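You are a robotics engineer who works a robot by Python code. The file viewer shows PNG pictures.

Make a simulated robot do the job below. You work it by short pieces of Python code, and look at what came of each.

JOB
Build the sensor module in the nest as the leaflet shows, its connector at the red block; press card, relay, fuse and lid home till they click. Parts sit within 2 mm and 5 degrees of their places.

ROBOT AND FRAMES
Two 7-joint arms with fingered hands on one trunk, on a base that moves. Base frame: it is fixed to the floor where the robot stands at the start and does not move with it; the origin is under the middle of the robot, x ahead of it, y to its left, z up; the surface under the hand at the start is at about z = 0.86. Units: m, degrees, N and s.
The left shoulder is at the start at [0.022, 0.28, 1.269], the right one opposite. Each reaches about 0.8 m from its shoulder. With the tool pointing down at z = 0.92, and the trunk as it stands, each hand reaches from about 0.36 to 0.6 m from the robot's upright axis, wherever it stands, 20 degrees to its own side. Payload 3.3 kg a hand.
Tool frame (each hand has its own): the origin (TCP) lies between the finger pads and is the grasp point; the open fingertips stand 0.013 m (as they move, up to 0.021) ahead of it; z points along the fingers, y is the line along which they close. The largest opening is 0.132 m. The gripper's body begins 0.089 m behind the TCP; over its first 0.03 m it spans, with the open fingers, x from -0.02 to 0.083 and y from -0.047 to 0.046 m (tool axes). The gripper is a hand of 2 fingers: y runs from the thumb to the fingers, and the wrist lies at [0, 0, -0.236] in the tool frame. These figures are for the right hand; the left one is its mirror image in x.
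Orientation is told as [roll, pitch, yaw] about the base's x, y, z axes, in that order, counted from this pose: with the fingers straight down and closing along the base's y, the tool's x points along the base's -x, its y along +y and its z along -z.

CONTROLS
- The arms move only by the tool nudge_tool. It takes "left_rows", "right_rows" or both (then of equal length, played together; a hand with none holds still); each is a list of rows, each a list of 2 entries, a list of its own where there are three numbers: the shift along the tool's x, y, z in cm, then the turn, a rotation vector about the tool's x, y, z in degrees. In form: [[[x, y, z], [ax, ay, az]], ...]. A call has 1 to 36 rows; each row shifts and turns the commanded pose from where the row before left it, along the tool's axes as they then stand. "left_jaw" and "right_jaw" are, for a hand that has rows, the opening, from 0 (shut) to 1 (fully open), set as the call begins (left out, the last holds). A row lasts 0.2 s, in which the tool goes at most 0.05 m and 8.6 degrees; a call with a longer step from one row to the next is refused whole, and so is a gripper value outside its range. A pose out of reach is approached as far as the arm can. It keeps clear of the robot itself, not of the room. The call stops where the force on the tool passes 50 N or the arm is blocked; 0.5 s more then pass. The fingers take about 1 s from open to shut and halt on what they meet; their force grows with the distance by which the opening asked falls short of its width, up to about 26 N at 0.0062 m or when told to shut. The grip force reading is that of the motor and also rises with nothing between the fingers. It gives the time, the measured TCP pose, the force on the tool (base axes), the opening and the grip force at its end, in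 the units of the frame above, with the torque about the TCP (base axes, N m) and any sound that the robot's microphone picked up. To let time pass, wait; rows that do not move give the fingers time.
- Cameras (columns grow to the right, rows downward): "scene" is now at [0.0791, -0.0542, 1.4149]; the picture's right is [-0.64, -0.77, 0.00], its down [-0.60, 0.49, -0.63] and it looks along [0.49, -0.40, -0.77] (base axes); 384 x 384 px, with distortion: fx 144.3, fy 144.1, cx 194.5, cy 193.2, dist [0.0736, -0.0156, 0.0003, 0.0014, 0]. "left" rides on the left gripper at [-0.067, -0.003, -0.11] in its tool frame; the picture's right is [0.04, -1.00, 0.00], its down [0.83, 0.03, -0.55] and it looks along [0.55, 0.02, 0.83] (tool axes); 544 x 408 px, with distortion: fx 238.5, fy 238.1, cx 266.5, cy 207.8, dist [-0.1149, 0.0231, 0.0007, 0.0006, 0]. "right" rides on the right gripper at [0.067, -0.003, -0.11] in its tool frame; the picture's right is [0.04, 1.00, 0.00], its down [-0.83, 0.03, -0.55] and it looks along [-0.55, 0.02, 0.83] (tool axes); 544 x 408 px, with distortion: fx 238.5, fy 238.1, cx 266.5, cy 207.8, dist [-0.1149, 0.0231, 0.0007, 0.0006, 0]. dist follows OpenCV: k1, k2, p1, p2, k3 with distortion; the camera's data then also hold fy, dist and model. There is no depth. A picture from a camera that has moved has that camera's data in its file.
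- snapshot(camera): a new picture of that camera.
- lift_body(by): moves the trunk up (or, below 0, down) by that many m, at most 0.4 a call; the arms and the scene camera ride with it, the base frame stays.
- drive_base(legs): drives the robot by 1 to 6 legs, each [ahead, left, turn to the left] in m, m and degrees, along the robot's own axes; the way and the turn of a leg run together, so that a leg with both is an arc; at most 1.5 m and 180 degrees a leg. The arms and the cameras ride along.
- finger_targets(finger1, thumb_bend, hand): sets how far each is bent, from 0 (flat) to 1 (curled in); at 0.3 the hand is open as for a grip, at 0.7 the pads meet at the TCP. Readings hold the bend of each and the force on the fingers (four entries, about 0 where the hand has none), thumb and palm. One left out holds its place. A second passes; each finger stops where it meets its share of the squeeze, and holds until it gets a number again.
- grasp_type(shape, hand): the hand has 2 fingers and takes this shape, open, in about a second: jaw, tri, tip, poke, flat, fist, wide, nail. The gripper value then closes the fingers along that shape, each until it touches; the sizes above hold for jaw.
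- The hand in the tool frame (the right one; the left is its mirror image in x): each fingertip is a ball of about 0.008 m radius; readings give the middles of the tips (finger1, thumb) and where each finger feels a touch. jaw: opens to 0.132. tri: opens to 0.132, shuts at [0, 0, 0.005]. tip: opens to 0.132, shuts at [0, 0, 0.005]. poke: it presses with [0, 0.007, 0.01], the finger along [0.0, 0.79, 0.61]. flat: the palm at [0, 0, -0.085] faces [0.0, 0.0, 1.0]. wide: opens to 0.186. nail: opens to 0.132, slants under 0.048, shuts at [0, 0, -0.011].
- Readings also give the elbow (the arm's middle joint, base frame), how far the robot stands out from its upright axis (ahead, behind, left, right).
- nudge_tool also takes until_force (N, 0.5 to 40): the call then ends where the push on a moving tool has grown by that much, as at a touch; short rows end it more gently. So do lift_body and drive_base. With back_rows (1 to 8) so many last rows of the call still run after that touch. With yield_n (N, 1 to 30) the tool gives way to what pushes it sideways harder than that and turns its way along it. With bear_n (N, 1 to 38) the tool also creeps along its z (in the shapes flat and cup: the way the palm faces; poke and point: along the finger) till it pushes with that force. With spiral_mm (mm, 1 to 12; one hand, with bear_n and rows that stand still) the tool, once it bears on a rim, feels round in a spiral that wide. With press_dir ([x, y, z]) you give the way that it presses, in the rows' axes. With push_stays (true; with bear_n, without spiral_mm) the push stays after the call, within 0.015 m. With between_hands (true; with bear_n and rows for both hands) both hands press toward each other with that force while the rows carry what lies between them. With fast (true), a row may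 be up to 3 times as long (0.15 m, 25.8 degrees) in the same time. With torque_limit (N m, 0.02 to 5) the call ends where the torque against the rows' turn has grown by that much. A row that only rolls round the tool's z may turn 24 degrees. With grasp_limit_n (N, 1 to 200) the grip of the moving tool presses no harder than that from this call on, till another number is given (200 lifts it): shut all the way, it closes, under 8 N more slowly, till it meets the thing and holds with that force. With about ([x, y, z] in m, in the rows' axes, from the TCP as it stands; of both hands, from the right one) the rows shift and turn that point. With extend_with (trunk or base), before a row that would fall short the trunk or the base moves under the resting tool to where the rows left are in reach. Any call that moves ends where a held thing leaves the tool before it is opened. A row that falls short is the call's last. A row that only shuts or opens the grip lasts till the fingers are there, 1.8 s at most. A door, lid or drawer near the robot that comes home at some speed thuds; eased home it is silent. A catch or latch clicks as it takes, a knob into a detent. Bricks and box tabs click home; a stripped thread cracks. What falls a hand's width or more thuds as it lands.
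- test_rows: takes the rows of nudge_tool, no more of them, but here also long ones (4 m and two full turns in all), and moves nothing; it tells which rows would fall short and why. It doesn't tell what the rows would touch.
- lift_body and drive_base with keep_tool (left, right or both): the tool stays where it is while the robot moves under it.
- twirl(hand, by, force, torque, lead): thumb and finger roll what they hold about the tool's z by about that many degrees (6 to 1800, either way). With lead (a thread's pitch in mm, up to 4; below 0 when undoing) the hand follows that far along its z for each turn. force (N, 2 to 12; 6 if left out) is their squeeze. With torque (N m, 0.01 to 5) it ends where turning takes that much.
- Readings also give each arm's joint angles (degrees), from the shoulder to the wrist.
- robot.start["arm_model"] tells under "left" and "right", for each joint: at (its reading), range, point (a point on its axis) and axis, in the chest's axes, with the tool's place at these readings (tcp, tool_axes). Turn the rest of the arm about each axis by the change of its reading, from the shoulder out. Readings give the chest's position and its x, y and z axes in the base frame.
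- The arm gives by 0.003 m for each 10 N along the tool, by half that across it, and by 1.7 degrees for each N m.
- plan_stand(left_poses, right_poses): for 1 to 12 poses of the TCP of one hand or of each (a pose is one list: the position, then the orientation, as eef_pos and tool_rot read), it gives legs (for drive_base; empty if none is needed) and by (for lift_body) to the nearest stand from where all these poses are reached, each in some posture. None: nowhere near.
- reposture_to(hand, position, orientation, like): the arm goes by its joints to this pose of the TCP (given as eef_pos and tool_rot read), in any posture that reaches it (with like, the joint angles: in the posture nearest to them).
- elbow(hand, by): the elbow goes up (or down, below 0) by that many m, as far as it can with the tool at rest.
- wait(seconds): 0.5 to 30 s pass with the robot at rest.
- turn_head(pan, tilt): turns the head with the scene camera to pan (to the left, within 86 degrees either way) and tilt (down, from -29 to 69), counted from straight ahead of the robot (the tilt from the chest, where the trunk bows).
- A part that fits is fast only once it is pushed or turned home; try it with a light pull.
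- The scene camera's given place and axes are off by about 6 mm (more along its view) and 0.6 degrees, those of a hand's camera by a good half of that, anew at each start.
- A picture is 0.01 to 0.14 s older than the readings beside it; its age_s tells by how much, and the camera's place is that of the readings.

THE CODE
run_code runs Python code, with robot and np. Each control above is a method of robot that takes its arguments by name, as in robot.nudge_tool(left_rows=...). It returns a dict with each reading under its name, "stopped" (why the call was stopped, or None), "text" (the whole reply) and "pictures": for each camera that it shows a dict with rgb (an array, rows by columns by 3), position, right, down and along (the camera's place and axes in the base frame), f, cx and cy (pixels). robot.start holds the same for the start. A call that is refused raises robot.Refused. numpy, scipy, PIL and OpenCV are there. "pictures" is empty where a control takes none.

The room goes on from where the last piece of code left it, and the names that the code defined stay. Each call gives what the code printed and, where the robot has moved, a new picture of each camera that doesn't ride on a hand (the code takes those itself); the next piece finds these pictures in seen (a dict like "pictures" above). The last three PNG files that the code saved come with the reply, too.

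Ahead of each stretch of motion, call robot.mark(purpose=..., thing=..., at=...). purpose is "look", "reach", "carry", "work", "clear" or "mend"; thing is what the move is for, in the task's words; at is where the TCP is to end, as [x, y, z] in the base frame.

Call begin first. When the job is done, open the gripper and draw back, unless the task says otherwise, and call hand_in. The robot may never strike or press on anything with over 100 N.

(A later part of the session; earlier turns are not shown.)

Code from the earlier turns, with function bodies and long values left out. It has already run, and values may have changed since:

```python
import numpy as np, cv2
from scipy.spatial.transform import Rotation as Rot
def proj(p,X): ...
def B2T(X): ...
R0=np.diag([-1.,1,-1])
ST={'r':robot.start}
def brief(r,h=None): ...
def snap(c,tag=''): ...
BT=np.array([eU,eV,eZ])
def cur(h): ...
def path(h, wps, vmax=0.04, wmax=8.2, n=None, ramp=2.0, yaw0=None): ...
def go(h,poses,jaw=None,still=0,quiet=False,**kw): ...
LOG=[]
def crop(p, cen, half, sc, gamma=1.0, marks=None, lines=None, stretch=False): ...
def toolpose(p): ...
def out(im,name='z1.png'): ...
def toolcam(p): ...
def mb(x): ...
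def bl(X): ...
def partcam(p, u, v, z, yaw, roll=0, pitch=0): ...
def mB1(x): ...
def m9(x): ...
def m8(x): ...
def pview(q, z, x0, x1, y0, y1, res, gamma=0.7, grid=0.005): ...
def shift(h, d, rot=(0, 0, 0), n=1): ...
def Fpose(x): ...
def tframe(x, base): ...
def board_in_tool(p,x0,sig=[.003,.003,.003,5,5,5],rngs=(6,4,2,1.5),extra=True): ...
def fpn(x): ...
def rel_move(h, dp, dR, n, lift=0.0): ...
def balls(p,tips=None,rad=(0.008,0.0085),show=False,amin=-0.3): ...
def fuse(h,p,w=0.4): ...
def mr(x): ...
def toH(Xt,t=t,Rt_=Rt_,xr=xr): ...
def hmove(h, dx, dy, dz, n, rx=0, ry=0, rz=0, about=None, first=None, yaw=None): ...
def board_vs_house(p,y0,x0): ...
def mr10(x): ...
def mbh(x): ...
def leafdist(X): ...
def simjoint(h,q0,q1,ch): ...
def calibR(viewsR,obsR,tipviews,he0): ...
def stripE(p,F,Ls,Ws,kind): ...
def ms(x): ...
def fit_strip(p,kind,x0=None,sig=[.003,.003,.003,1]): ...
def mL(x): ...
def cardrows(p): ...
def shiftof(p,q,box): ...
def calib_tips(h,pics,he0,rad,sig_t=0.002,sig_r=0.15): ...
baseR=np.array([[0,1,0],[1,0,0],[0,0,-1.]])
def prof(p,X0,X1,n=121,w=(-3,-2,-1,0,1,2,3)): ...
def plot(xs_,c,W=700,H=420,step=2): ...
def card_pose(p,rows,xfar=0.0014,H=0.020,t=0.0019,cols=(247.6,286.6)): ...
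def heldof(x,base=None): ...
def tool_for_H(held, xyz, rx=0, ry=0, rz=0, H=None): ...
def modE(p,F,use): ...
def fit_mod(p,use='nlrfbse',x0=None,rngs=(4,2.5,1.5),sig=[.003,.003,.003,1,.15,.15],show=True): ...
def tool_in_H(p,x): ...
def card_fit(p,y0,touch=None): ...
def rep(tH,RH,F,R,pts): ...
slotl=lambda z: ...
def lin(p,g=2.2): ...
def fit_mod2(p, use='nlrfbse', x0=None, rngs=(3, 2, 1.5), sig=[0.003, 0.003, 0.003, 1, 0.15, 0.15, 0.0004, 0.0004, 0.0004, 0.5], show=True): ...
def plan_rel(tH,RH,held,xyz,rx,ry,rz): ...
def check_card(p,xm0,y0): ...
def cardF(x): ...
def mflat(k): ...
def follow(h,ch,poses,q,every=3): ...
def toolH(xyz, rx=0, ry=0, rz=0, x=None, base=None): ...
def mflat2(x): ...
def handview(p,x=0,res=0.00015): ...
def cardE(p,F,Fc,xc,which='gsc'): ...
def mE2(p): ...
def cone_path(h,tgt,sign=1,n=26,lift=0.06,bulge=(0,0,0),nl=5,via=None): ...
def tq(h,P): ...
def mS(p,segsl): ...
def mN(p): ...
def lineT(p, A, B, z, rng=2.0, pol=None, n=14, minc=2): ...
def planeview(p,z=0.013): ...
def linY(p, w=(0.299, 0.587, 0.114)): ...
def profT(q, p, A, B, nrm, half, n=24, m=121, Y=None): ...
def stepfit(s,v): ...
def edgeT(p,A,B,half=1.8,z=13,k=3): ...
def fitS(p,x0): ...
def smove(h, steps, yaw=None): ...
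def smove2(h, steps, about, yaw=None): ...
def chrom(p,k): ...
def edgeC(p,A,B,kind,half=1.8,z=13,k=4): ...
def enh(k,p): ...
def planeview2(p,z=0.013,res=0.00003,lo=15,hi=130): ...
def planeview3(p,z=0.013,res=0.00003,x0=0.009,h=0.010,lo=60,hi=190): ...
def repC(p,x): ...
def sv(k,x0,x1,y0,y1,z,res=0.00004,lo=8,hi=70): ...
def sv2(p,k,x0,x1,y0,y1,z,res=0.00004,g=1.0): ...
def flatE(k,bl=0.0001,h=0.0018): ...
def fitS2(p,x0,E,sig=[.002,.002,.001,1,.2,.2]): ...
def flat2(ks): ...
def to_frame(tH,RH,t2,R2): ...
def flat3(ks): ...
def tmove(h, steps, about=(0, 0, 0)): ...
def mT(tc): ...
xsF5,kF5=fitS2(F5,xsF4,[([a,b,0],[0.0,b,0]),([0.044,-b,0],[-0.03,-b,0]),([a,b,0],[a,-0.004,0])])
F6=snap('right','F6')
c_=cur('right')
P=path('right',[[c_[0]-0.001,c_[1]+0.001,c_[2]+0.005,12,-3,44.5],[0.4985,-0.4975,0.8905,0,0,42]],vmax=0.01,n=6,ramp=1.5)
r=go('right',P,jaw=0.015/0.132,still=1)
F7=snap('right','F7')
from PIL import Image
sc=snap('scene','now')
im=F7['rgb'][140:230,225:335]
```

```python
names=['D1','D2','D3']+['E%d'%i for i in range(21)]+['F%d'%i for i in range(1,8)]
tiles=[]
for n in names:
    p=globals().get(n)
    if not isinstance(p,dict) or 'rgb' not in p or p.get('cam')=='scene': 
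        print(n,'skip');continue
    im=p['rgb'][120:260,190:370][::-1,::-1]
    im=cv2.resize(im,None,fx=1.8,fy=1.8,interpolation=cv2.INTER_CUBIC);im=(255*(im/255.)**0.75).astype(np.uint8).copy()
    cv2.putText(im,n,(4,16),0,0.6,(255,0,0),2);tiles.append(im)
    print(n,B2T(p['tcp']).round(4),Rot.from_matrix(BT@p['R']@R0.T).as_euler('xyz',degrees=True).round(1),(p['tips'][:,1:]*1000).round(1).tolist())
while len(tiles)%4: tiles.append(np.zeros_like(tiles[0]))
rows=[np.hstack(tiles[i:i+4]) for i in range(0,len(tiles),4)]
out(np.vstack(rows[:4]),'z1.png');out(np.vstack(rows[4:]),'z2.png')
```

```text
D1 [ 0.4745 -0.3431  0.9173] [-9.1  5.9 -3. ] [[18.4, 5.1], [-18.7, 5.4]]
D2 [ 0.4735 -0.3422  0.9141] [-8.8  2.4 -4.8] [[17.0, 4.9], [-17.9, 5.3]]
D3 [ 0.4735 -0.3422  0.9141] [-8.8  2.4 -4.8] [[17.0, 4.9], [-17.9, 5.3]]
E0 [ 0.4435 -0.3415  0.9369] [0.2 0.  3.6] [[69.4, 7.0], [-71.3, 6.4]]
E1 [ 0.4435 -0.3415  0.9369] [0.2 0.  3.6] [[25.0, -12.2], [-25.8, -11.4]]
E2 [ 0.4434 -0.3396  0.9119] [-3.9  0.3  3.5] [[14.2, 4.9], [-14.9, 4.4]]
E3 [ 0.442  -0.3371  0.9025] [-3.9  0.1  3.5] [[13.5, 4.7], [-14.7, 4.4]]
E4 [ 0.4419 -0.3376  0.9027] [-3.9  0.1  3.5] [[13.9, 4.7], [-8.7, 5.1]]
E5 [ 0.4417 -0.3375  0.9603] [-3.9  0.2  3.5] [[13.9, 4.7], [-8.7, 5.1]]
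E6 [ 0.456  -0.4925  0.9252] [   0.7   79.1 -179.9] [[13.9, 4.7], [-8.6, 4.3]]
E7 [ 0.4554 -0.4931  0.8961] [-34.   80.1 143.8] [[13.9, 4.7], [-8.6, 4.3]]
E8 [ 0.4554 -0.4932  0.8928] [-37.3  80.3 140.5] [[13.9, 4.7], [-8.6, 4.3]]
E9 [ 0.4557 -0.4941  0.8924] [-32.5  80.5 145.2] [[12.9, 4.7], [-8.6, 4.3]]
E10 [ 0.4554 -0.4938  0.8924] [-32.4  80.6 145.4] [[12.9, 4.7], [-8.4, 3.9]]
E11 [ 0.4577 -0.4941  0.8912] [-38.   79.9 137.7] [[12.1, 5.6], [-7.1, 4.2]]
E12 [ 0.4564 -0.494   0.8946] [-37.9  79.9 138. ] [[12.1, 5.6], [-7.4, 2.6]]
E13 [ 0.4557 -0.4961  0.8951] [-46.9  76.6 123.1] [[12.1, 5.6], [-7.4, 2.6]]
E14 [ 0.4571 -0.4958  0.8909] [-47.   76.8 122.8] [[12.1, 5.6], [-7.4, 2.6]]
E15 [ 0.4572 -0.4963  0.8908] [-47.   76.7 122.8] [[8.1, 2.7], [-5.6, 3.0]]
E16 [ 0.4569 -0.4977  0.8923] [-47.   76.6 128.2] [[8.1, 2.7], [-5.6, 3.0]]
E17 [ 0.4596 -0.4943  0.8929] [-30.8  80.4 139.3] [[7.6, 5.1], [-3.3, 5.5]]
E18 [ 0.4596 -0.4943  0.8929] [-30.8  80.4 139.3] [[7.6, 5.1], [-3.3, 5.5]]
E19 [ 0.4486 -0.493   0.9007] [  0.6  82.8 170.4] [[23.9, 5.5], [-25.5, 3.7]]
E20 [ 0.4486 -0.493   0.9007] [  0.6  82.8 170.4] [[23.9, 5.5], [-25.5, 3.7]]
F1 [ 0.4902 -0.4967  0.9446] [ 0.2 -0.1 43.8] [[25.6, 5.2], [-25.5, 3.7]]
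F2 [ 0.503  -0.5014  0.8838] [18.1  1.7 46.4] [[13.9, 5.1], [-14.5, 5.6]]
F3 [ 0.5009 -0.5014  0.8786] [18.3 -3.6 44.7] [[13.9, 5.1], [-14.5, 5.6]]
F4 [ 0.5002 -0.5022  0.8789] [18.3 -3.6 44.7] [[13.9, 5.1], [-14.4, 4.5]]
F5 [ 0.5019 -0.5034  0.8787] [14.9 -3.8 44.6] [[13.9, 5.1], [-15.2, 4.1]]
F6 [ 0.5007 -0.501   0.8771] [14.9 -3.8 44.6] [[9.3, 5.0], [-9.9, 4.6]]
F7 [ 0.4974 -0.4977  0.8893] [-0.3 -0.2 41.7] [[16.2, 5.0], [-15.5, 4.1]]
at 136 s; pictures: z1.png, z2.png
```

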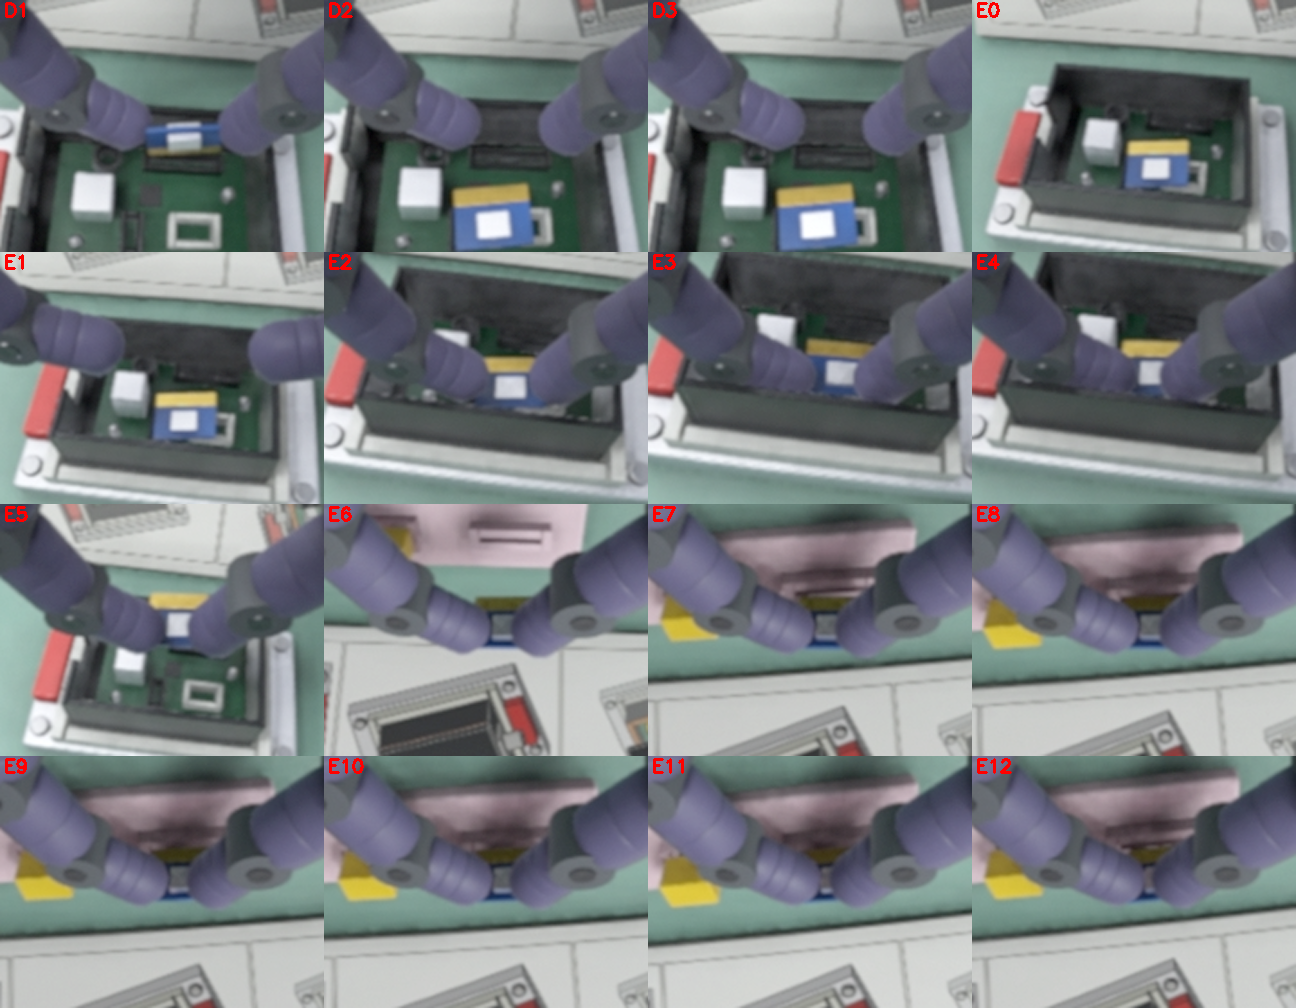

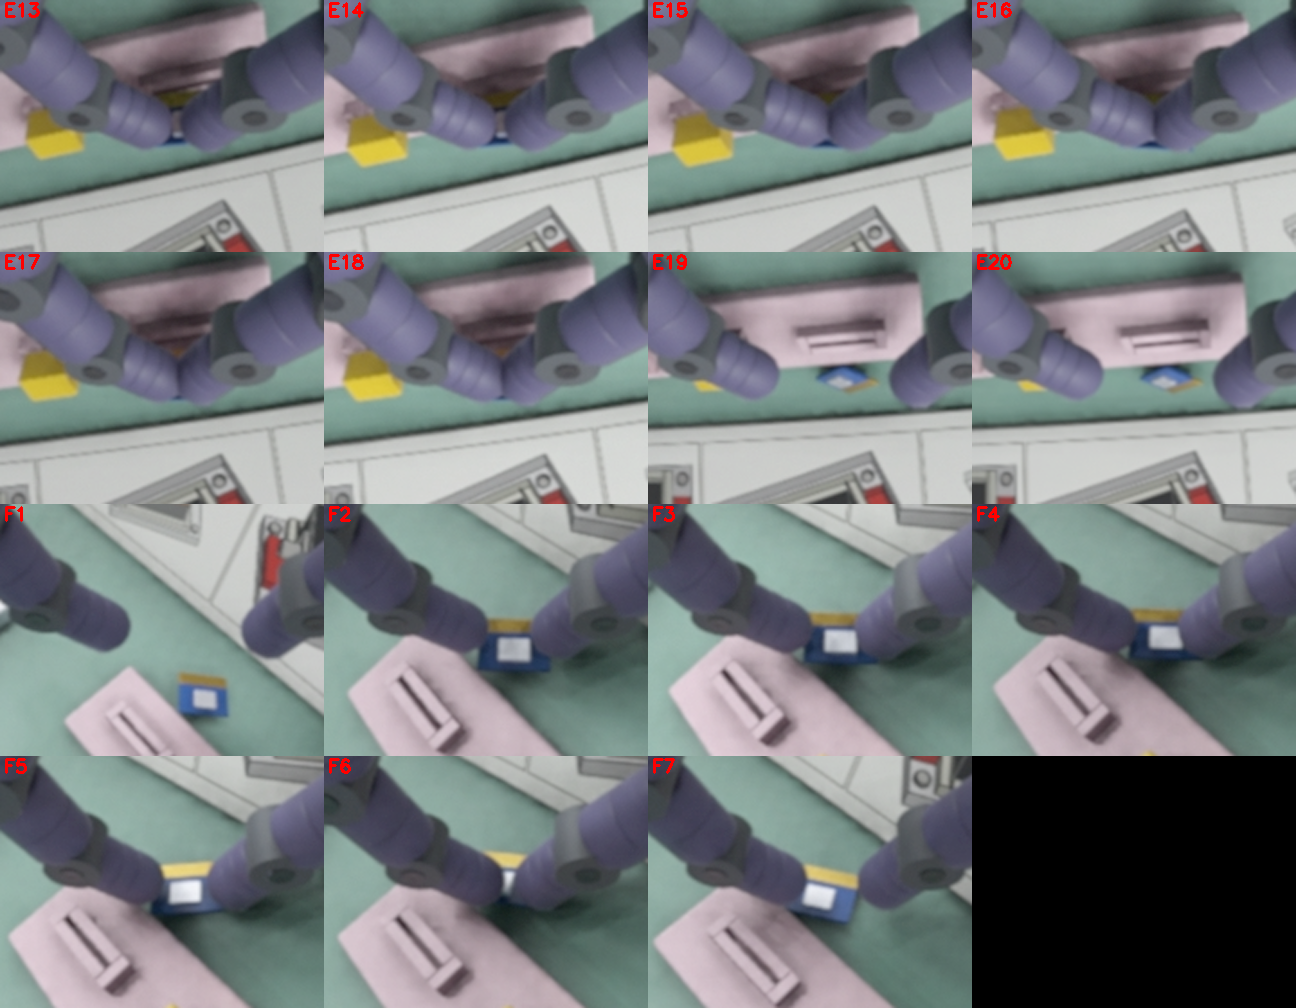

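```python
names=['C%d'%i for i in range(12)]
tiles=[]
for n in names:
    p=globals().get(n)
    if not isinstance(p,dict) or 'rgb' not in p or p.get('cam')=='scene': 
        print(n,'skip');continue
    im=p['rgb'][120:260,190:370][::-1,::-1]
    im=cv2.resize(im,None,fx=1.8,fy=1.8,interpolation=cv2.INTER_CUBIC);im=(255*(im/255.)**0.75).astype(np.uint8).copy()
    cv2.putText(im,n,(4,16),0,0.6,(255,0,0),2);tiles.append(im)
    print(n,p['cam'],B2T(p['tcp']).round(4),Rot.from_matrix(BT@p['R']@R0.T).as_euler('xyz',degrees=True).round(1),(p['tips'][:,1:]*1000).round(1).tolist())
while len(tiles)%4: tiles.append(np.zeros_like(tiles[0]))
rows=[np.hstack(tiles[i:i+4]) for i in range(0,len(tiles),4)]
out(np.vstack(rows[:4]),'z1.png')
for i,(h,p,R,r) in enumerate(LOG):
    if h=='right' and r['time_s']>55:
        print(i,'t%.0f'%r['time_s'],r['right_shape'],B2T(r['right_eef_pos']).round(4),'F',B2T(r['right_force']).round(1),'w%.1f g%.1f'%(r['right_width']*1000,r['right_finger_force']),(np.array(r['right_fingertips'])[:,1:]*1000).round(1).tolist(),r['right_finger forces'],(r['stopped'] or '')[:20])
```

```text
C0 right [ 0.3556 -0.5075  1.1069] [0.1 0.1 5.5] [[73.2, 5.3], [-74.1, 5.4]]
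C1 right [ 0.4525 -0.4974  0.9845] [ 0.  -0.1  0.1] [[73.2, 5.3], [-74.1, 5.4]]
C2 right [ 0.4688 -0.4993  0.9012] [-0.9 -0.2 -0.1] [[26.8, 5.1], [-36.9, 5.4]]
C3 right [ 0.4681 -0.4965  0.9033] [0.  0.  0.1] [[25.2, 5.8], [-26.0, 4.9]]
C4 right [ 0.4662 -0.4922  0.8896] [0.  0.  0.2] [[25.2, 5.8], [-26.0, 4.9]]
C5 right [ 0.468  -0.4928  0.8915] [0.  0.  0.1] [[25.2, 5.8], [-26.0, 4.9]]
C6 right [ 0.4679 -0.4926  0.8916] [0.  0.  0.2] [[18.1, 5.2], [-19.1, 4.0]]
C7 right [ 0.4671 -0.4937  0.891 ] [0.  0.  0.2] [[21.6, 4.8], [-21.7, 4.9]]
C8 right [ 0.4673 -0.494   0.8911] [0.  0.  0.1] [[18.4, 5.1], [-18.7, 5.4]]
C9 right [ 0.4666 -0.493   0.9128] [0.  0.  0.2] [[18.4, 5.1], [-18.7, 5.4]]
C10 right [ 0.4666 -0.493   0.9128] [0.  0.  0.2] [[18.4, 5.1], [-18.7, 5.4]]
C11 right [ 0.4667 -0.493   0.9128] [0.  0.  0.2] [[18.4, 5.1], [-18.7, 5.4]]
19 t60 jaw [ 0.4688 -0.4993  0.9012] F [-0.9 -4.  11.2] w46.7 g5.9 [[26.8, 5.1], [-36.9, 5.4]] [0.0, 0.1, 0.1, 0.0, 11.4, 0.0] 
20 t62 jaw [ 0.4681 -0.4965  0.9033] F [ 0.4 -0.5  1.2] w33.8 g0.2 [[25.2, 5.8], [-26.0, 4.9]] [0.0, 0.1, 0.0, 0.0, 0.0, 0.0] 
21 t63 jaw [ 0.4662 -0.4922  0.8896] F [ 1.   0.2 -0.2] w33.8 g0.1 [[25.2, 5.8], [-26.0, 4.9]] [0.0, 0.1, 0.0, 0.0, 0.0, 0.1] 
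22 t63 jaw [ 0.468  -0.4928  0.8915] F [-0.9  1.   0.2] w33.8 g0.0 [[25.2, 5.8], [-26.0, 4.9]] [0.0, 0.1, 0.1, 0.1, 0.0, 0.0] 
23 t65 jaw [ 0.4679 -0.4926  0.8916] F [ 0.4  0.6 -0.2] w21.4 g2.6 [[18.1, 5.2], [-19.1, 4.0]] [2.5, 0.0, 0.1, 0.1, 2.5, 0.0] 
24 t66 jaw [ 0.4678 -0.4927  0.8915] F [-0.4 -0.3  0.5] w27.1 g0.1 [[21.6, 4.8], [-21.7, 4.9]] [0.0, 0.1, 0.0, 0.0, 0.1, 0.0] 
25 t66 jaw [ 0.4671 -0.4937  0.891 ] F [ 0.4  0.6 -0.6] w27.7 g0.0 [[21.6, 4.8], [-21.7, 4.9]] [0.0, 0.0, 0.1, 0.0, 0.1, 0.1] 
26 t68 jaw [ 0.4673 -0.494   0.8911] F [ 0.6 -0.8  0. ] w21.4 g4.2 [[18.4, 5.1], [-18.7, 5.4]] [3.6, 0.0, 0.0, 0.1, 3.9, 0.1] 
27 t69 jaw [ 0.4666 -0.493   0.9128] F [ 0.3 -0.1 -0.4] w20.5 g3.0 [[18.4, 5.1], [-18.7, 5.4]] [2.6, 0.0, 0.0, 0.0, 2.8, 0.1] 
28 t74 jaw [ 0.4745 -0.3431  0.9173] F [ 0.  -0.1 -0.6] w20.5 g3.2 [[18.4, 5.1], [-18.7, 5.4]] [2.1, 0.0, 0.0, 0.1, 2.3, 0.0] 
29 t75 jaw [ 0.4735 -0.3422  0.9141] F [-0.7 -0.3  0.3] w18.1 g0.0 [[17.0, 4.9], [-17.9, 5.3]] [0.4, 0.1, 0.0, 0.0, 0.0, 0.0] stopped in row 4 (ri
30 t76 jaw [ 0.4435 -0.3414  0.9371] F [-0.6  0.3  0.3] w18.2 g0.1 [[17.0, 4.9], [-17.9, 5.3]] [0.0, 0.0, 0.0, 0.0, 0.0, 0.0] 
31 t79 nail [ 0.4435 -0.3415  0.9369] F [0.1 0.1 0.4] w35.2 g0.0 [[25.0, -12.2], [-25.8, -11.4]] [0.0, 0.0, 0.1, 0.1, 0.0, 0.0] 
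32 t83 jaw [ 0.4412 -0.3362  0.9299] F [-0.7 -0.2 -1. ] w12.0 g0.0 [[8.0, 3.2], [-14.2, 3.0]] [0.1, 0.1, 0.0, 0.0, 0.0, 0.0] 
33 t84 jaw [ 0.4434 -0.3396  0.9119] F [-0.7 -0.8  0.9] w13.5 g0.1 [[14.2, 4.9], [-14.9, 4.4]] [0.0, 0.1, 0.0, 0.0, 0.0, 0.0] 
34 t86 jaw [ 0.4415 -0.3376  0.9043] F [ 0.3 -0.1 -0.2] w13.5 g0.0 [[14.2, 4.9], [-14.9, 4.4]] [0.0, 0.0, 0.0, 0.0, 0.1, 0.0] 
35 t87 jaw [ 0.442  -0.3371  0.9025] F [0.3 0.2 6. ] w10.0 g0.0 [[13.5, 4.7], [-14.7, 4.4]] [3.0, 0.0, 0.0, 0.0, 3.1, 0.0] 
36 t88 jaw [ 0.4419 -0.3376  0.9027] F [-0.1  0.9  1.3] w6.6 g6.0 [[13.9, 4.7], [-8.7, 5.1]] [6.3, 0.1, 0.1, 0.1, 7.7, 0.1] 
37 t90 jaw [ 0.4417 -0.3375  0.9603] F [-0.2 -0.1 -1.5] w6.6 g5.8 [[13.9, 4.7], [-8.7, 5.1]] [5.3, 0.0, 0.0, 0.0, 8.0, 0.1] 
38 t97 jaw [ 0.456  -0.4925  0.9252] F [-0.2 -0.6  0.3] w6.6 g6.3 [[13.9, 4.7], [-8.6, 4.3]] [4.7, 0.1, 0.0, 0.0, 10.9, 0.0] 
39 t98 jaw [ 0.4554 -0.4931  0.8961] F [-0.3  0.8  0. ] w6.6 g6.3 [[13.9, 4.7], [-8.6, 4.3]] [4.9, 0.1, 0.0, 0.0, 11.5, 0.1] 
40 t100 jaw [ 0.4554 -0.4932  0.8928] F [-0.7  0.4  0.1] w6.6 g6.0 [[13.9, 4.7], [-8.6, 4.3]] [4.9, 0.1, 0.0, 0.1, 11.3, 0.0] 
41 t101 jaw [ 0.4557 -0.4941  0.8924] F [ 0.4 -0.2  1.1] w6.3 g5.8 [[12.9, 4.7], [-8.6, 4.3]] [4.3, 0.0, 0.1, 0.0, 8.1, 0.0] stopped in row 4 (ri
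42 t104 jaw [ 0.4577 -0.4941  0.8912] F [-0.2 -1.9  2.7] w5.9 g5.8 [[12.1, 5.6], [-7.1, 4.2]] [4.0, 0.0, 0.0, 0.0, 4.8, 0.0] 
43 t105 jaw [ 0.4564 -0.494   0.8946] F [-0.5 -0.2 -0.1] w6.0 g5.7 [[12.1, 5.6], [-7.4, 2.6]] [4.1, 0.0, 0.0, 0.0, 5.5, 0.0] 
44 t106 jaw [ 0.4557 -0.4961  0.8951] F [ 0.7 -0.1 -0.5] w6.0 g6.0 [[12.1, 5.6], [-7.4, 2.6]] [4.1, 0.1, 0.0, 0.0, 5.9, 0.0] 
45 t108 jaw [ 0.4571 -0.4958  0.8909] F [-0.1 -1.4  1.3] w6.0 g5.9 [[12.1, 5.6], [-7.4, 2.6]] [4.2, 0.1, 0.0, 0.0, 5.9, 0.0] stopped in row 9 (ri
46 t110 jaw [ 0.4572 -0.4963  0.8908] F [-2.6 -0.6  2.1] w5.7 g6.0 [[8.1, 2.7], [-5.6, 3.0]] [3.9, 0.0, 0.0, 0.0, 8.6, 0.0] stopped in row 7 (ri
47 t111 jaw [ 0.4569 -0.4977  0.8923] F [-1.1  0.2  2.3] w5.6 g5.8 [[8.1, 2.7], [-5.6, 3.0]] [4.6, 0.0, 0.0, 0.1, 4.8, 0.1] 
48 t113 jaw [ 0.4596 -0.4943  0.8929] F [-0.3  0.3 -0.6] w0.0 g5.8 [[7.6, 5.1], [-3.3, 5.5]] [0.1, 0.0, 0.1, 0.0, 0.0, 0.0] stopped in row 5 (ri
49 t114 jaw [ 0.4486 -0.493   0.9007] F [ 0.3 -0.   0.8] w33.4 g0.1 [[23.9, 5.5], [-25.5, 3.7]] [0.0, 0.1, 0.1, 0.1, 0.0, 0.0] 
50 t121 jaw [ 0.4902 -0.4967  0.9446] F [ 0.2 -0.9  0.4] w34.0 g0.0 [[25.6, 5.2], [-25.5, 3.7]] [0.0, 0.0, 0.1, 0.0, 0.1, 0.0] 
51 t124 jaw [ 0.503  -0.5014  0.8838] F [-0.4 -0.3 -0.8] w12.1 g0.1 [[13.9, 5.1], [-14.5, 5.6]] [0.1, 0.1, 0.1, 0.0, 0.0, 0.0] 
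52 t125 jaw [ 0.5009 -0.5014  0.8786] F [ 0.2 -0.1 -0.2] w12.1 g0.1 [[13.9, 5.1], [-14.5, 5.6]] [0.0, 0.0, 0.1, 0.0, 0.0, 0.0] stopped in row 4 (ri
53 t127 jaw [ 0.5002 -0.5022  0.8789] F [-0.2  0.5  2.3] w13.3 g0.2 [[13.9, 5.1], [-14.4, 4.5]] [0.0, 0.0, 0.0, 0.0, 2.0, 0.1] 
54 t128 jaw [ 0.5018 -0.5036  0.8785] F [-0.6 -0.9  1.7] w13.1 g0.0 [[13.9, 5.1], [-15.2, 4.1]] [0.1, 0.0, 0.0, 0.1, 3.0, 0.0] 
55 t130 jaw [ 0.5019 -0.5034  0.8787] F [0.7 1.  2.6] w13.2 g0.1 [[13.9, 5.1], [-15.2, 4.1]] [0.0, 0.1, 0.0, 0.0, 2.3, 0.1] 
56 t131 jaw [ 0.5001 -0.5006  0.8796] F [ 2.  -0.7  2.8] w12.3 g0.0 [[13.9, 5.1], [-15.2, 4.1]] [0.1, 0.0, 0.0, 0.0, 3.4, 0.0] 
57 t133 jaw [ 0.5007 -0.501   0.8771] F [0.5 0.1 0.7] w2.9 g0.1 [[9.3, 5.0], [-9.9, 4.6]] [0.6, 0.1, 0.0, 0.0, 0.0, 0.0] 
58 t136 jaw [ 0.4974 -0.4977  0.8893] F [-0.1 -0.3 -0.2] w15.2 g0.1 [[16.2, 5.0], [-15.5, 4.1]] [0.1, 0.0, 0.0, 0.0, 0.0, 0.1]
at 136 s; pictures: z1.png
```

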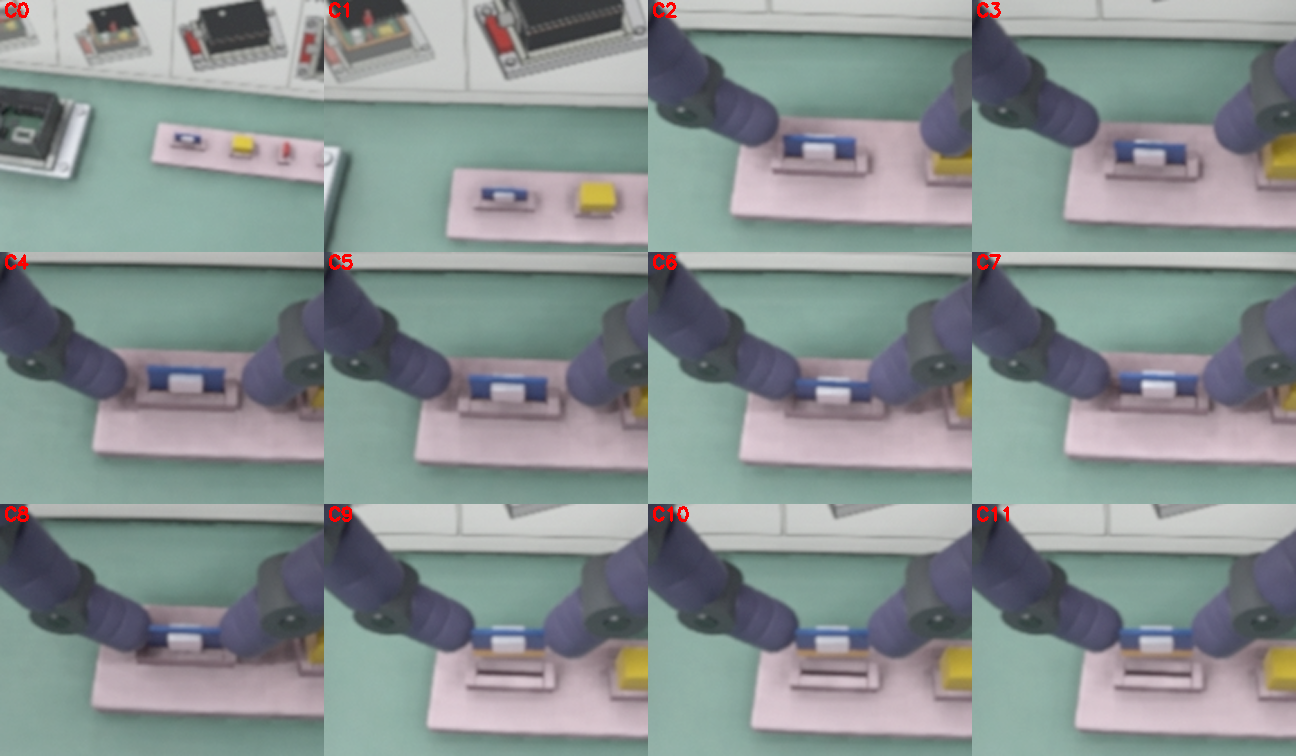

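```python
a,b=0.09,0.02
print(xsF5)
E=[([a,b,0],[-0.02,b,0]),([a,b,0],[a,-0.012,0]),([0.06,-b,0],[-0.03,-b,0])]
xsF7,kF7=fitS2(F7,xsF5,E)
im=pview(kF7,-0.0017,0.035,0.10,-0.058,0.01,0.00007,gamma=0.7,grid=0.005)
out(im,'z1.png')
tc=toolcam(F7)
t,R=toolpose(F7);print(B2T(t),B2T(F7['tcp']))
print(tool_in_H(F7,xsF7))
```

```text
[ 0.46695851 -0.5513051   0.86462377 90.06365782 -0.08726173 -0.14167213]
fit u=0.4673(0.0001) v=-0.5530(0.0003) z=0.8650(0.0003) yaw=90.1325(0.0771) r=-0.0882(0.4093) p=-0.0417(0.3105) medres 0.05 n=95
[ 0.4984263  -0.49772927  0.89003953] [ 0.49738873 -0.497679    0.8893    ]
(array([ 0.05519601, -0.03131348,  0.02490478]), array([[-0.66485713,  0.74696544, -0.00276245],
       [ 0.74696739,  0.66483901, -0.00536738],
       [-0.00217266, -0.005632  , -0.99998178]]))
at 136 s; pictures: z1.png
```

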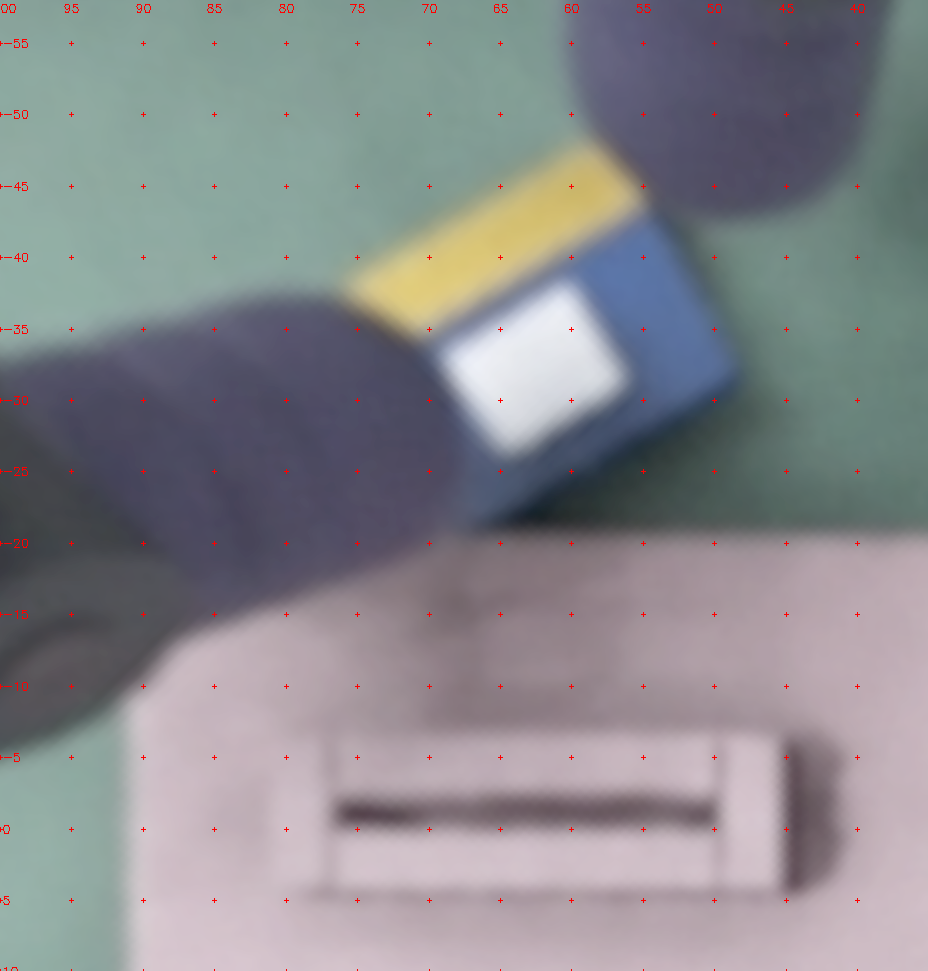

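```python
def aim(h,p,x6,xyz,rx=0,ry=0,rz=0,n=4,base=None,lift=0.0):
    # poses to a TCP place given in a part's frame (mm), from the pose measured in picture p
    tH,RH=tool_in_H(p,x6);R2=Rot.from_euler('xyz',[rx,ry,rz],degrees=True).as_matrix()@(baseR if base is None else base)
    return rel_move(h,RH.T@(np.array(xyz)/1000-tH),RH.T@R2,n,lift)
P=aim('right',F7,xsF7,[62.8,-33.7,15.5],0,0,25,n=5)
robot.mark(purpose='mend',thing='card',at=P[-1][0].tolist())
r=go('right',P,still=1)
G1=snap('right','G1')
E=[([a,b,0],[-0.02,b,0]),([a,b,0],[a,-0.005,0]),([0.05,-b,0],[-0.03,-b,0])]
xsG1,kG1=fitS2(G1,xsF7,E)
print(tool_in_H(G1,xsG1));print(G1['tips'])
out(pview(kG1,-0.0017,0.035,0.10,-0.058,0.01,0.00007,gamma=0.7,grid=0.005),'z1.png')
```

```text
t=137.1 stop=None
 right T[ 0.4986 -0.4906  0.8799] rpy[ 0.3  0.1 25.1] F[ 0.4 -0.5  0.9] M[ 0.   -0.01  0.01] w=0.0152 g=0.1 q=[  87.   42. -106.   74.  -72.    2.   13.]
  right joints allow a turn about the tool's z of: [160.0, -200.0]
  cmd [ 0.5008 -0.4899  0.8811  0.2734  0.2118 25.3294]
fit u=0.4665(0.0001) v=-0.5536(0.0003) z=0.8661(0.0003) yaw=90.1439(0.0875) r=-0.0551(0.3980) p=0.2571(0.3913) medres 0.06 n=95
(array([ 0.06337759, -0.03331148,  0.01487273]), array([[-0.42197127,  0.90658041,  0.00722568],
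       [ 0.90660853,  0.42194787,  0.00457875],
       [ 0.00110215,  0.00848296, -0.99996341]]))
[[ 0.0001  0.0162  0.005 ]
 [-0.0004 -0.0155  0.0041]]
at 137 s; pictures: scene, z1.png
```

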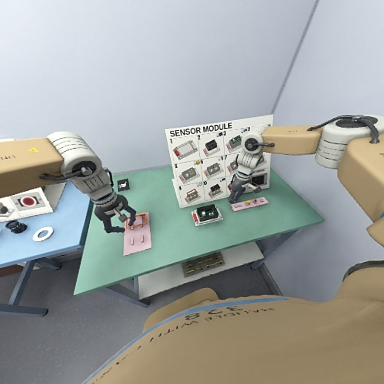

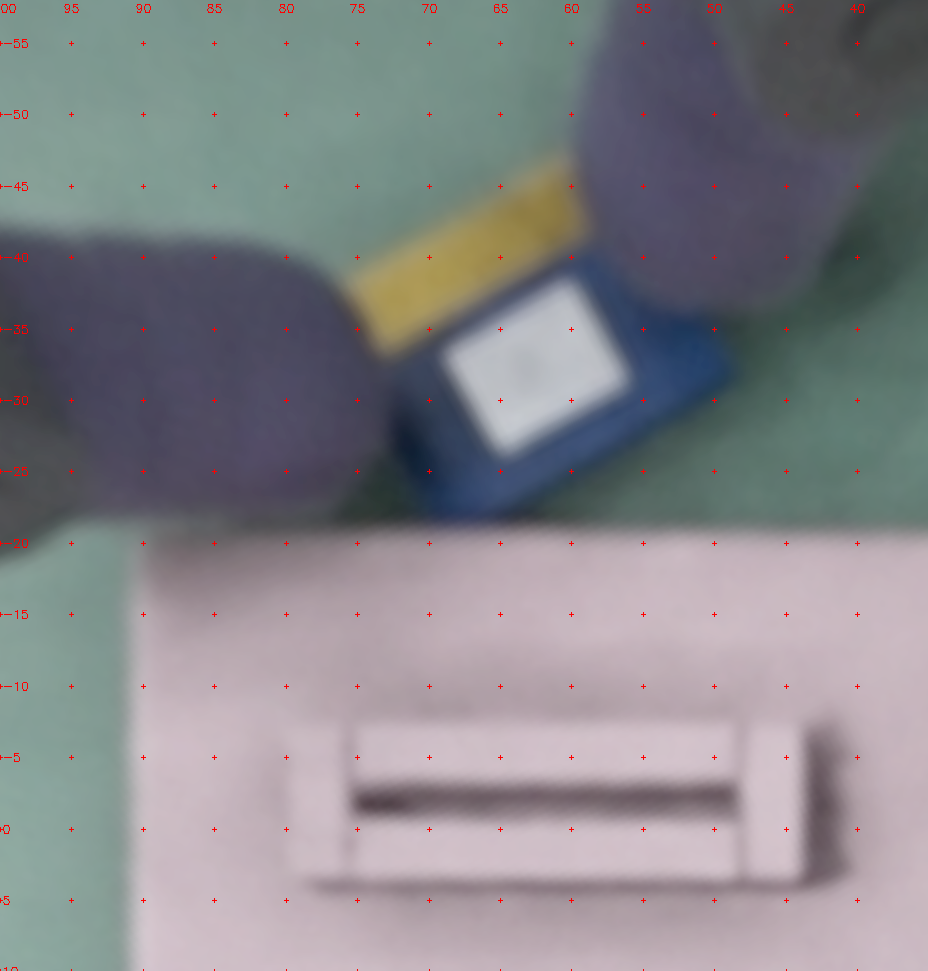

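```python
P=smove('right',[[-0.4,-0.7,-2],[-0.5,-0.8,-3.6]])
r=go('right',P,quiet=True)
r=go('right',[],still=4,bear_n=3.5)
print(r['text'][:600])
G2=snap('right','G2')
xsG2,kG2=fitS2(G2,xsG1,E)
print(tool_in_H(G2,xsG2)[0]);print(G2['tips'],r['right_finger forces'])
out(pview(kG2,-0.0017,0.035,0.10,-0.058,0.01,0.00007,gamma=0.7,grid=0.005),'z1.png')
```

```text
t=138.9 stop=None
 right T[ 0.5018 -0.4903  0.8756] rpy[ 0.3  0.1 25.1] F[-0.9  0.7  4.4] M[ 0.07 -0.01  0.  ] w=0.0155 g=0.0 q=[  86.   42. -106.   72.  -71.    2.   12.]
  left_mean force: [-0.04, -0.06, 0.2]
  right_mean force: [0.28, 0.34, 1.77]
  right_touch: [[0.0001, 0.0129, 0.0123], [-0.0003, -0.012, 0.008]]
  right joints allow a turn about the tool's z of: [170.0, -200.0]
  cmd [ 0.5018 -0.4903  0.8756  0.3     0.1    25.1   ]
time_s: 138.9
left_eef_pos: [0.4352, -0.134, 0.932]
left_tool_rot: [0.1, -3.5, -161.3]
left_force: [0.6, -0.4, 0.0]
left_mean force: [-0.04, -0.06, 0.2]
left_moment: [-0.04, -0.01, 0.0]
left_width: 0.0149
left_finger_force: 0.2
left_shape: jaw
left_bend: [0.65, 0.66]
left_finger forces: [0.0, 0.2, 0.1, 0.1, 0.1, 0.0]
left_fingertips: [[-0.001, 0.0153, 0.0049], [0.0007, -0.0167, 0.0047]]
left_joint angles: [97.0, -1.1, -114.3, 64.2, -70.0, 19.5, 95.4]
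left_elbow: [0.3398, 0.0392, 1.2938]
right_eef_pos: [0.3525, -0.6066, 0.8756]
right_tool_rot: [0.3, 0.1, 9.6]
right_force: [-0.7, 0.9, 4.4]
right
fit u=0.4655(0.0001) v=-0.5518(0.0003) z=0.8653(0.0003) yaw=90.2600(0.0801) r=-0.0394(0.3892) p=0.1826(0.3324) medres 0.05 n=96
[ 0.06231563 -0.03426631  0.00984062]
[[-0.0002  0.0155  0.0052]
 [-0.0004 -0.0155  0.0041]] [3.4, 0.0, 0.0, 0.1, 1.5, 0.0]
at 139 s; pictures: scene, z1.png
```

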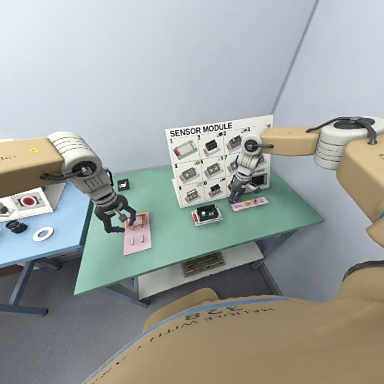

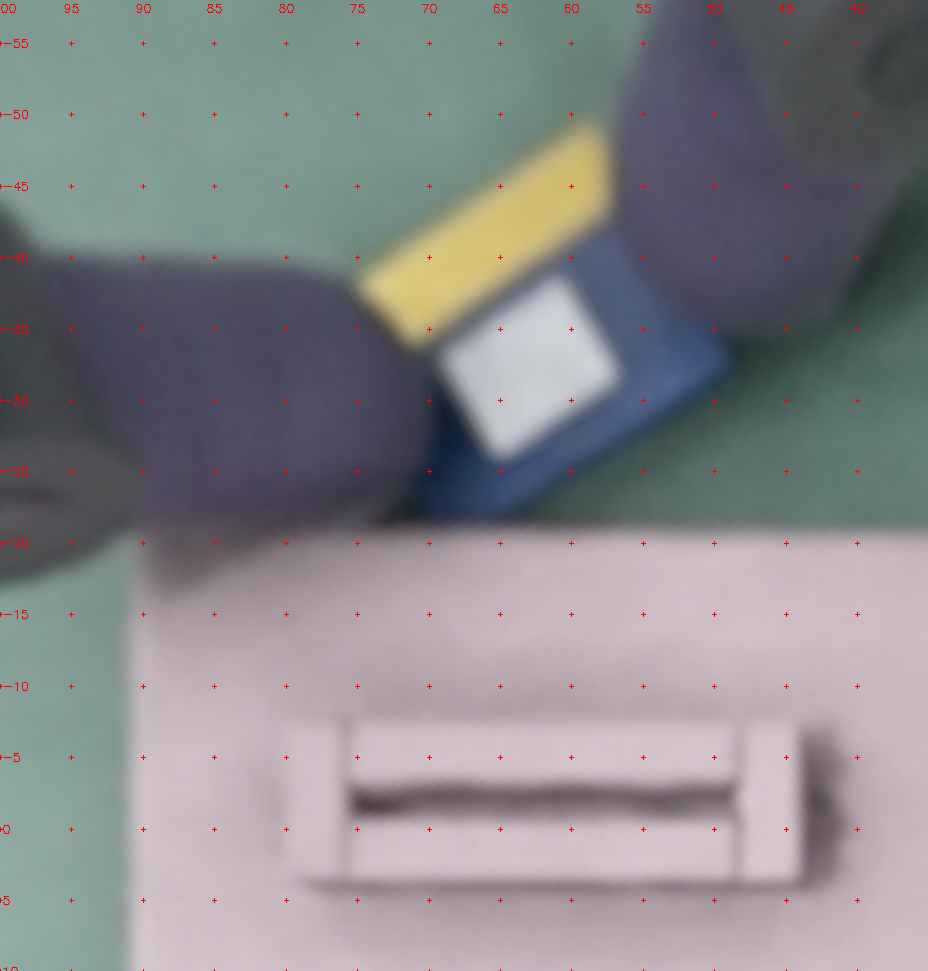

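```python
for i,(h,p,R,r) in enumerate(LOG):
    k=h+'_touch'
    if k in r:
        t=[None if x is None else (np.array(x)*1000).round(1).tolist() for x in r[k]]
        print(i,h,'t%.0f'%r['time_s'],'tips',(np.array(r[h+'_fingertips'])[:,1:]*1000).round(1).tolist(),'touch',t,[r[h+'_finger forces'][j] for j in (0,4)],r[h+'_bend'])
o,im=balls(G2,show=True)
out(crop(G2,(272,185),(60,45),9,gamma=0.7)[0],'z1.png')
```

```text
4 left t24 tips [[17.9, 4.8], [-47.8, 4.1]] touch [[-0.2, 12.0, 4.9], [0.5, -43.0, 5.2]] [15.4, 15.3] [0.64, 0.47]
5 left t26 tips [[17.9, 4.8], [-48.3, 4.9]] touch [[-0.2, 11.6, 5.4], [-0.5, -43.4, 5.2]] [15.8, 15.9] [0.64, 0.47]
10 left t36 tips [[15.9, 5.5], [-13.3, 3.3]] touch [[-4.8, 15.2, 14.0], [0.1, -7.2, 4.7]] [10.0, 9.7] [0.65, 0.67]
13 left t40 tips [[12.0, 4.3], [-12.1, 4.5]] touch [[0.1, 6.4, 4.0], [0.7, -6.1, 3.8]] [4.6, 4.7] [0.68, 0.67]
14 left t42 tips [[12.0, 4.3], [-12.1, 4.5]] touch [[-0.4, 5.9, 4.1], [-0.5, -5.9, 4.6]] [4.6, 4.7] [0.68, 0.67]
15 left t45 tips [[12.0, 4.3], [-12.1, 4.5]] touch [[-0.8, 5.5, 4.4], [0.5, -5.8, 3.4]] [4.8, 4.7] [0.68, 0.67]
16 left t47 tips [[12.0, 4.3], [-12.1, 4.5]] touch [[0.1, 5.4, 3.1], [0.0, -6.3, 4.2]] [4.7, 4.5] [0.68, 0.67]
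17 left t48 tips [[11.9, 5.1], [-12.1, 4.5]] touch [[-0.1, 7.1, 5.3], [1.2, -9.2, 2.9]] [4.3, 6.5] [0.67, 0.67]
19 right t60 tips [[26.8, 5.1], [-36.9, 5.4]] touch [None, [1.1, -41.0, 14.2]] [0.0, 11.4] [0.59, 0.53]
23 right t65 tips [[18.1, 5.2], [-19.1, 4.0]] touch [[2.2, 11.4, 4.0], [2.1, -12.1, 4.8]] [2.5, 2.5] [0.64, 0.63]
26 right t68 tips [[18.4, 5.1], [-18.7, 5.4]] touch [[1.1, 12.6, 5.2], [0.8, -12.3, 4.6]] [3.6, 3.9] [0.64, 0.64]
27 right t69 tips [[18.4, 5.1], [-18.7, 5.4]] touch [[1.8, 11.4, 5.0], [1.1, -12.3, 5.5]] [2.6, 2.8] [0.64, 0.64]
28 right t74 tips [[18.4, 5.1], [-18.7, 5.4]] touch [[2.5, 13.0, 5.1], [0.6, -12.0, 5.4]] [2.1, 2.3] [0.64, 0.64]
29 right t75 tips [[17.0, 4.9], [-17.9, 5.3]] touch [[-6.8, 17.7, 7.4], None] [0.4, 0.0] [0.65, 0.65]
35 right t87 tips [[13.5, 4.7], [-14.7, 4.4]] touch [[-1.1, 10.4, 12.9], [0.1, -13.9, 12.9]] [3.0, 3.1] [0.67, 0.67]
36 right t88 tips [[13.9, 4.7], [-8.7, 5.1]] touch [[-0.1, 13.0, 14.0], [0.3, -11.2, 13.5]] [6.3, 7.7] [0.66, 0.69]
37 right t90 tips [[13.9, 4.7], [-8.7, 5.1]] touch [[1.3, 13.4, 13.6], [0.1, -11.1, 12.9]] [5.3, 8.0] [0.66, 0.69]
38 right t97 tips [[13.9, 4.7], [-8.6, 4.3]] touch [[0.2, 12.1, 14.0], [-0.2, -11.1, 12.6]] [4.7, 10.9] [0.67, 0.69]
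39 right t98 tips [[13.9, 4.7], [-8.6, 4.3]] touch [[0.1, 11.9, 13.5], [0.0, -11.5, 12.8]] [4.9, 11.5] [0.67, 0.69]
40 right t100 tips [[13.9, 4.7], [-8.6, 4.3]] touch [[-0.2, 11.5, 14.1], [0.5, -11.2, 12.6]] [4.9, 11.3] [0.67, 0.69]
41 right t101 tips [[12.9, 4.7], [-8.6, 4.3]] touch [[-1.4, 12.1, 14.4], [-1.4, -11.1, 10.9]] [4.3, 8.1] [0.67, 0.69]
42 right t104 tips [[12.1, 5.6], [-7.1, 4.2]] touch [[-0.9, 10.3, 13.7], [1.4, -10.5, 7.5]] [4.0, 4.8] [0.68, 0.7]
43 right t105 tips [[12.1, 5.6], [-7.4, 2.6]] touch [[-2.1, 9.6, 14.8], [-0.7, -7.8, 6.5]] [4.1, 5.5] [0.68, 0.7]
44 right t106 tips [[12.1, 5.6], [-7.4, 2.6]] touch [[-1.9, 9.8, 13.7], [-0.9, -8.1, 6.5]] [4.1, 5.9] [0.68, 0.7]
45 right t108 tips [[12.1, 5.6], [-7.4, 2.6]] touch [[-1.2, 9.7, 14.0], [-0.4, -8.9, 8.0]] [4.2, 5.9] [0.68, 0.7]
46 right t110 tips [[8.1, 2.7], [-5.6, 3.0]] touch [[-1.4, 4.3, 7.7], [2.4, -8.0, 7.4]] [3.9, 8.6] [0.7, 0.71]
47 right t111 tips [[8.1, 2.7], [-5.6, 3.0]] touch [[-1.3, 4.4, 8.4], [3.5, -7.5, 6.8]] [4.6, 4.8] [0.71, 0.71]
53 right t127 tips [[13.9, 5.1], [-14.4, 4.5]] touch [None, [5.1, -15.4, 13.6]] [0.0, 2.0] [0.66, 0.66]
54 right t128 tips [[13.9, 5.1], [-15.2, 4.1]] touch [None, [4.7, -17.3, 14.1]] [0.1, 3.0] [0.66, 0.66]
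55 right t130 tips [[13.9, 5.1], [-15.2, 4.1]] touch [None, [5.0, -17.3, 14.7]] [0.0, 2.3] [0.66, 0.66]
56 right t131 tips [[13.9, 5.1], [-15.2, 4.1]] touch [None, [4.9, -16.8, 14.9]] [0.1, 3.4] [0.66, 0.67]
57 right t133 tips [[9.3, 5.0], [-9.9, 4.6]] touch [[-2.8, 7.8, 14.0], None] [0.6, 0.0] [0.69, 0.69]
61 right t139 tips [[15.5, 5.2], [-15.5, 4.1]] touch [[0.1, 12.9, 12.3], [-0.3, -12.0, 8.0]] [3.4, 1.5] [0.66, 0.65]
G2 balls y,z,r [[15.9, 6.2, 8.1], [-16.4, 5.3, 8.6]] read [[15.5, 5.2], [-15.5, 4.1]]
at 139 s; pictures: z1.png
```

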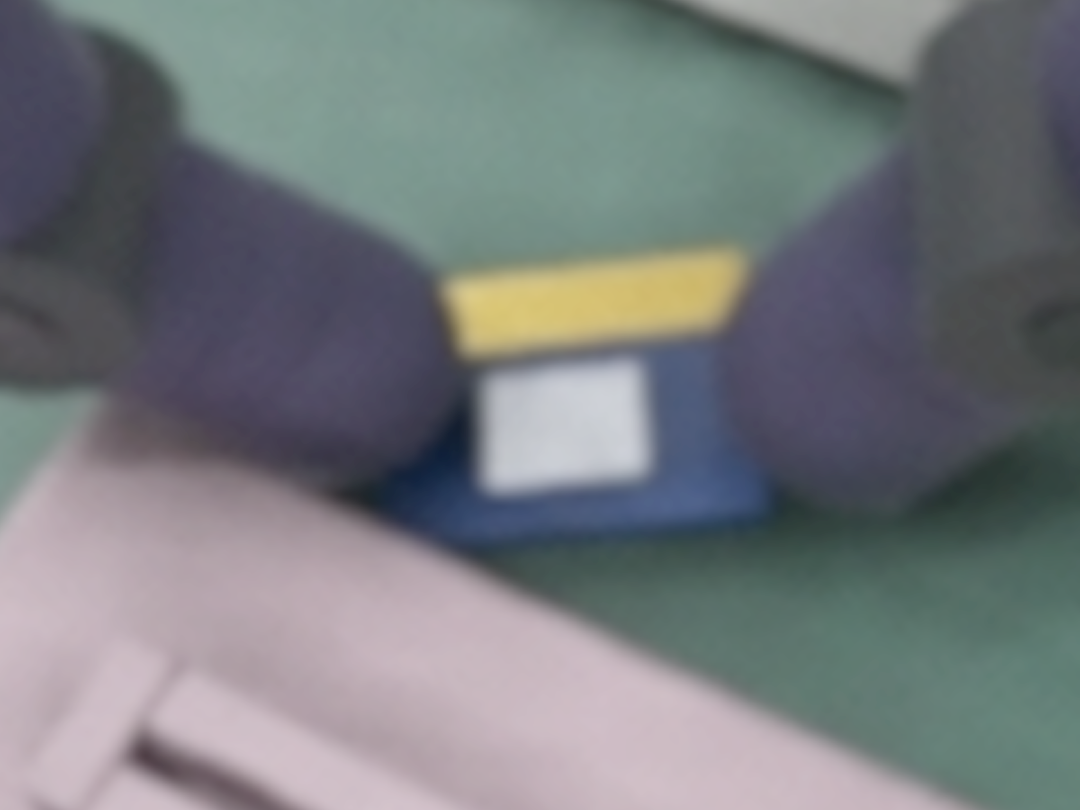

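```python
r=go('right',tmove('right',[[0,0,-2.5],[0.5,0.7,-4.5]]),quiet=True)
r=go('right',tmove('right',[[0.4,0.5,0],[0.7,0.9,0]]),jaw=0.090,still=1)
G3=snap('right','G3')
xsG3,kG3=fitS2(G3,xsG2,E)
print(tool_in_H(G3,xsG3)[0]);print(G3['tips'],r['right_finger forces'])
o=balls(G3)
tH,RH=tool_in_H(G3,xsG3);zc=tH[2]+0.0017;print('card face z_tool',zc)
out(planeview(G3,zc),'z1.png')
out(pview(kG3,-0.0017,0.035,0.10,-0.058,0.01,0.00007,gamma=0.7,grid=0.005),'z2.png')
```

```text
t=140.5 stop=None
 right T[ 0.5011 -0.4897  0.8777] rpy[ 0.3  0.1 25.1] F[ 0.   0.  -0.4] M[ 0.   -0.01 -0.02] w=0.0137 g=0.0 q=[  86.   42. -105.   74.  -72.    2.   13.]
  right joints allow a turn about the tool's z of: [160.0, -200.0]
  cmd [ 0.5    -0.4894  0.8801  0.3     0.1    25.1   ]
fit u=0.4664(0.0001) v=-0.5519(0.0003) z=0.8663(0.0003) yaw=90.0922(0.0857) r=-0.0618(0.3990) p=0.2046(0.3552) medres 0.05 n=96
[ 0.06299977 -0.03281812  0.01316417]
[[-0.0001  0.0139  0.0053]
 [ 0.0006 -0.0153  0.0042]] [0.1, 0.1, 0.0, 0.0, 0.0, 0.0]
G3 balls y,z,r [[14.1, 5.8, 8.0], [-14.8, 5.1, 8.6]] read [[13.9, 5.3], [-15.3, 4.2]]
card face z_tool 0.014864169161706449
at 141 s; pictures: scene, z1.png, z2.png
```

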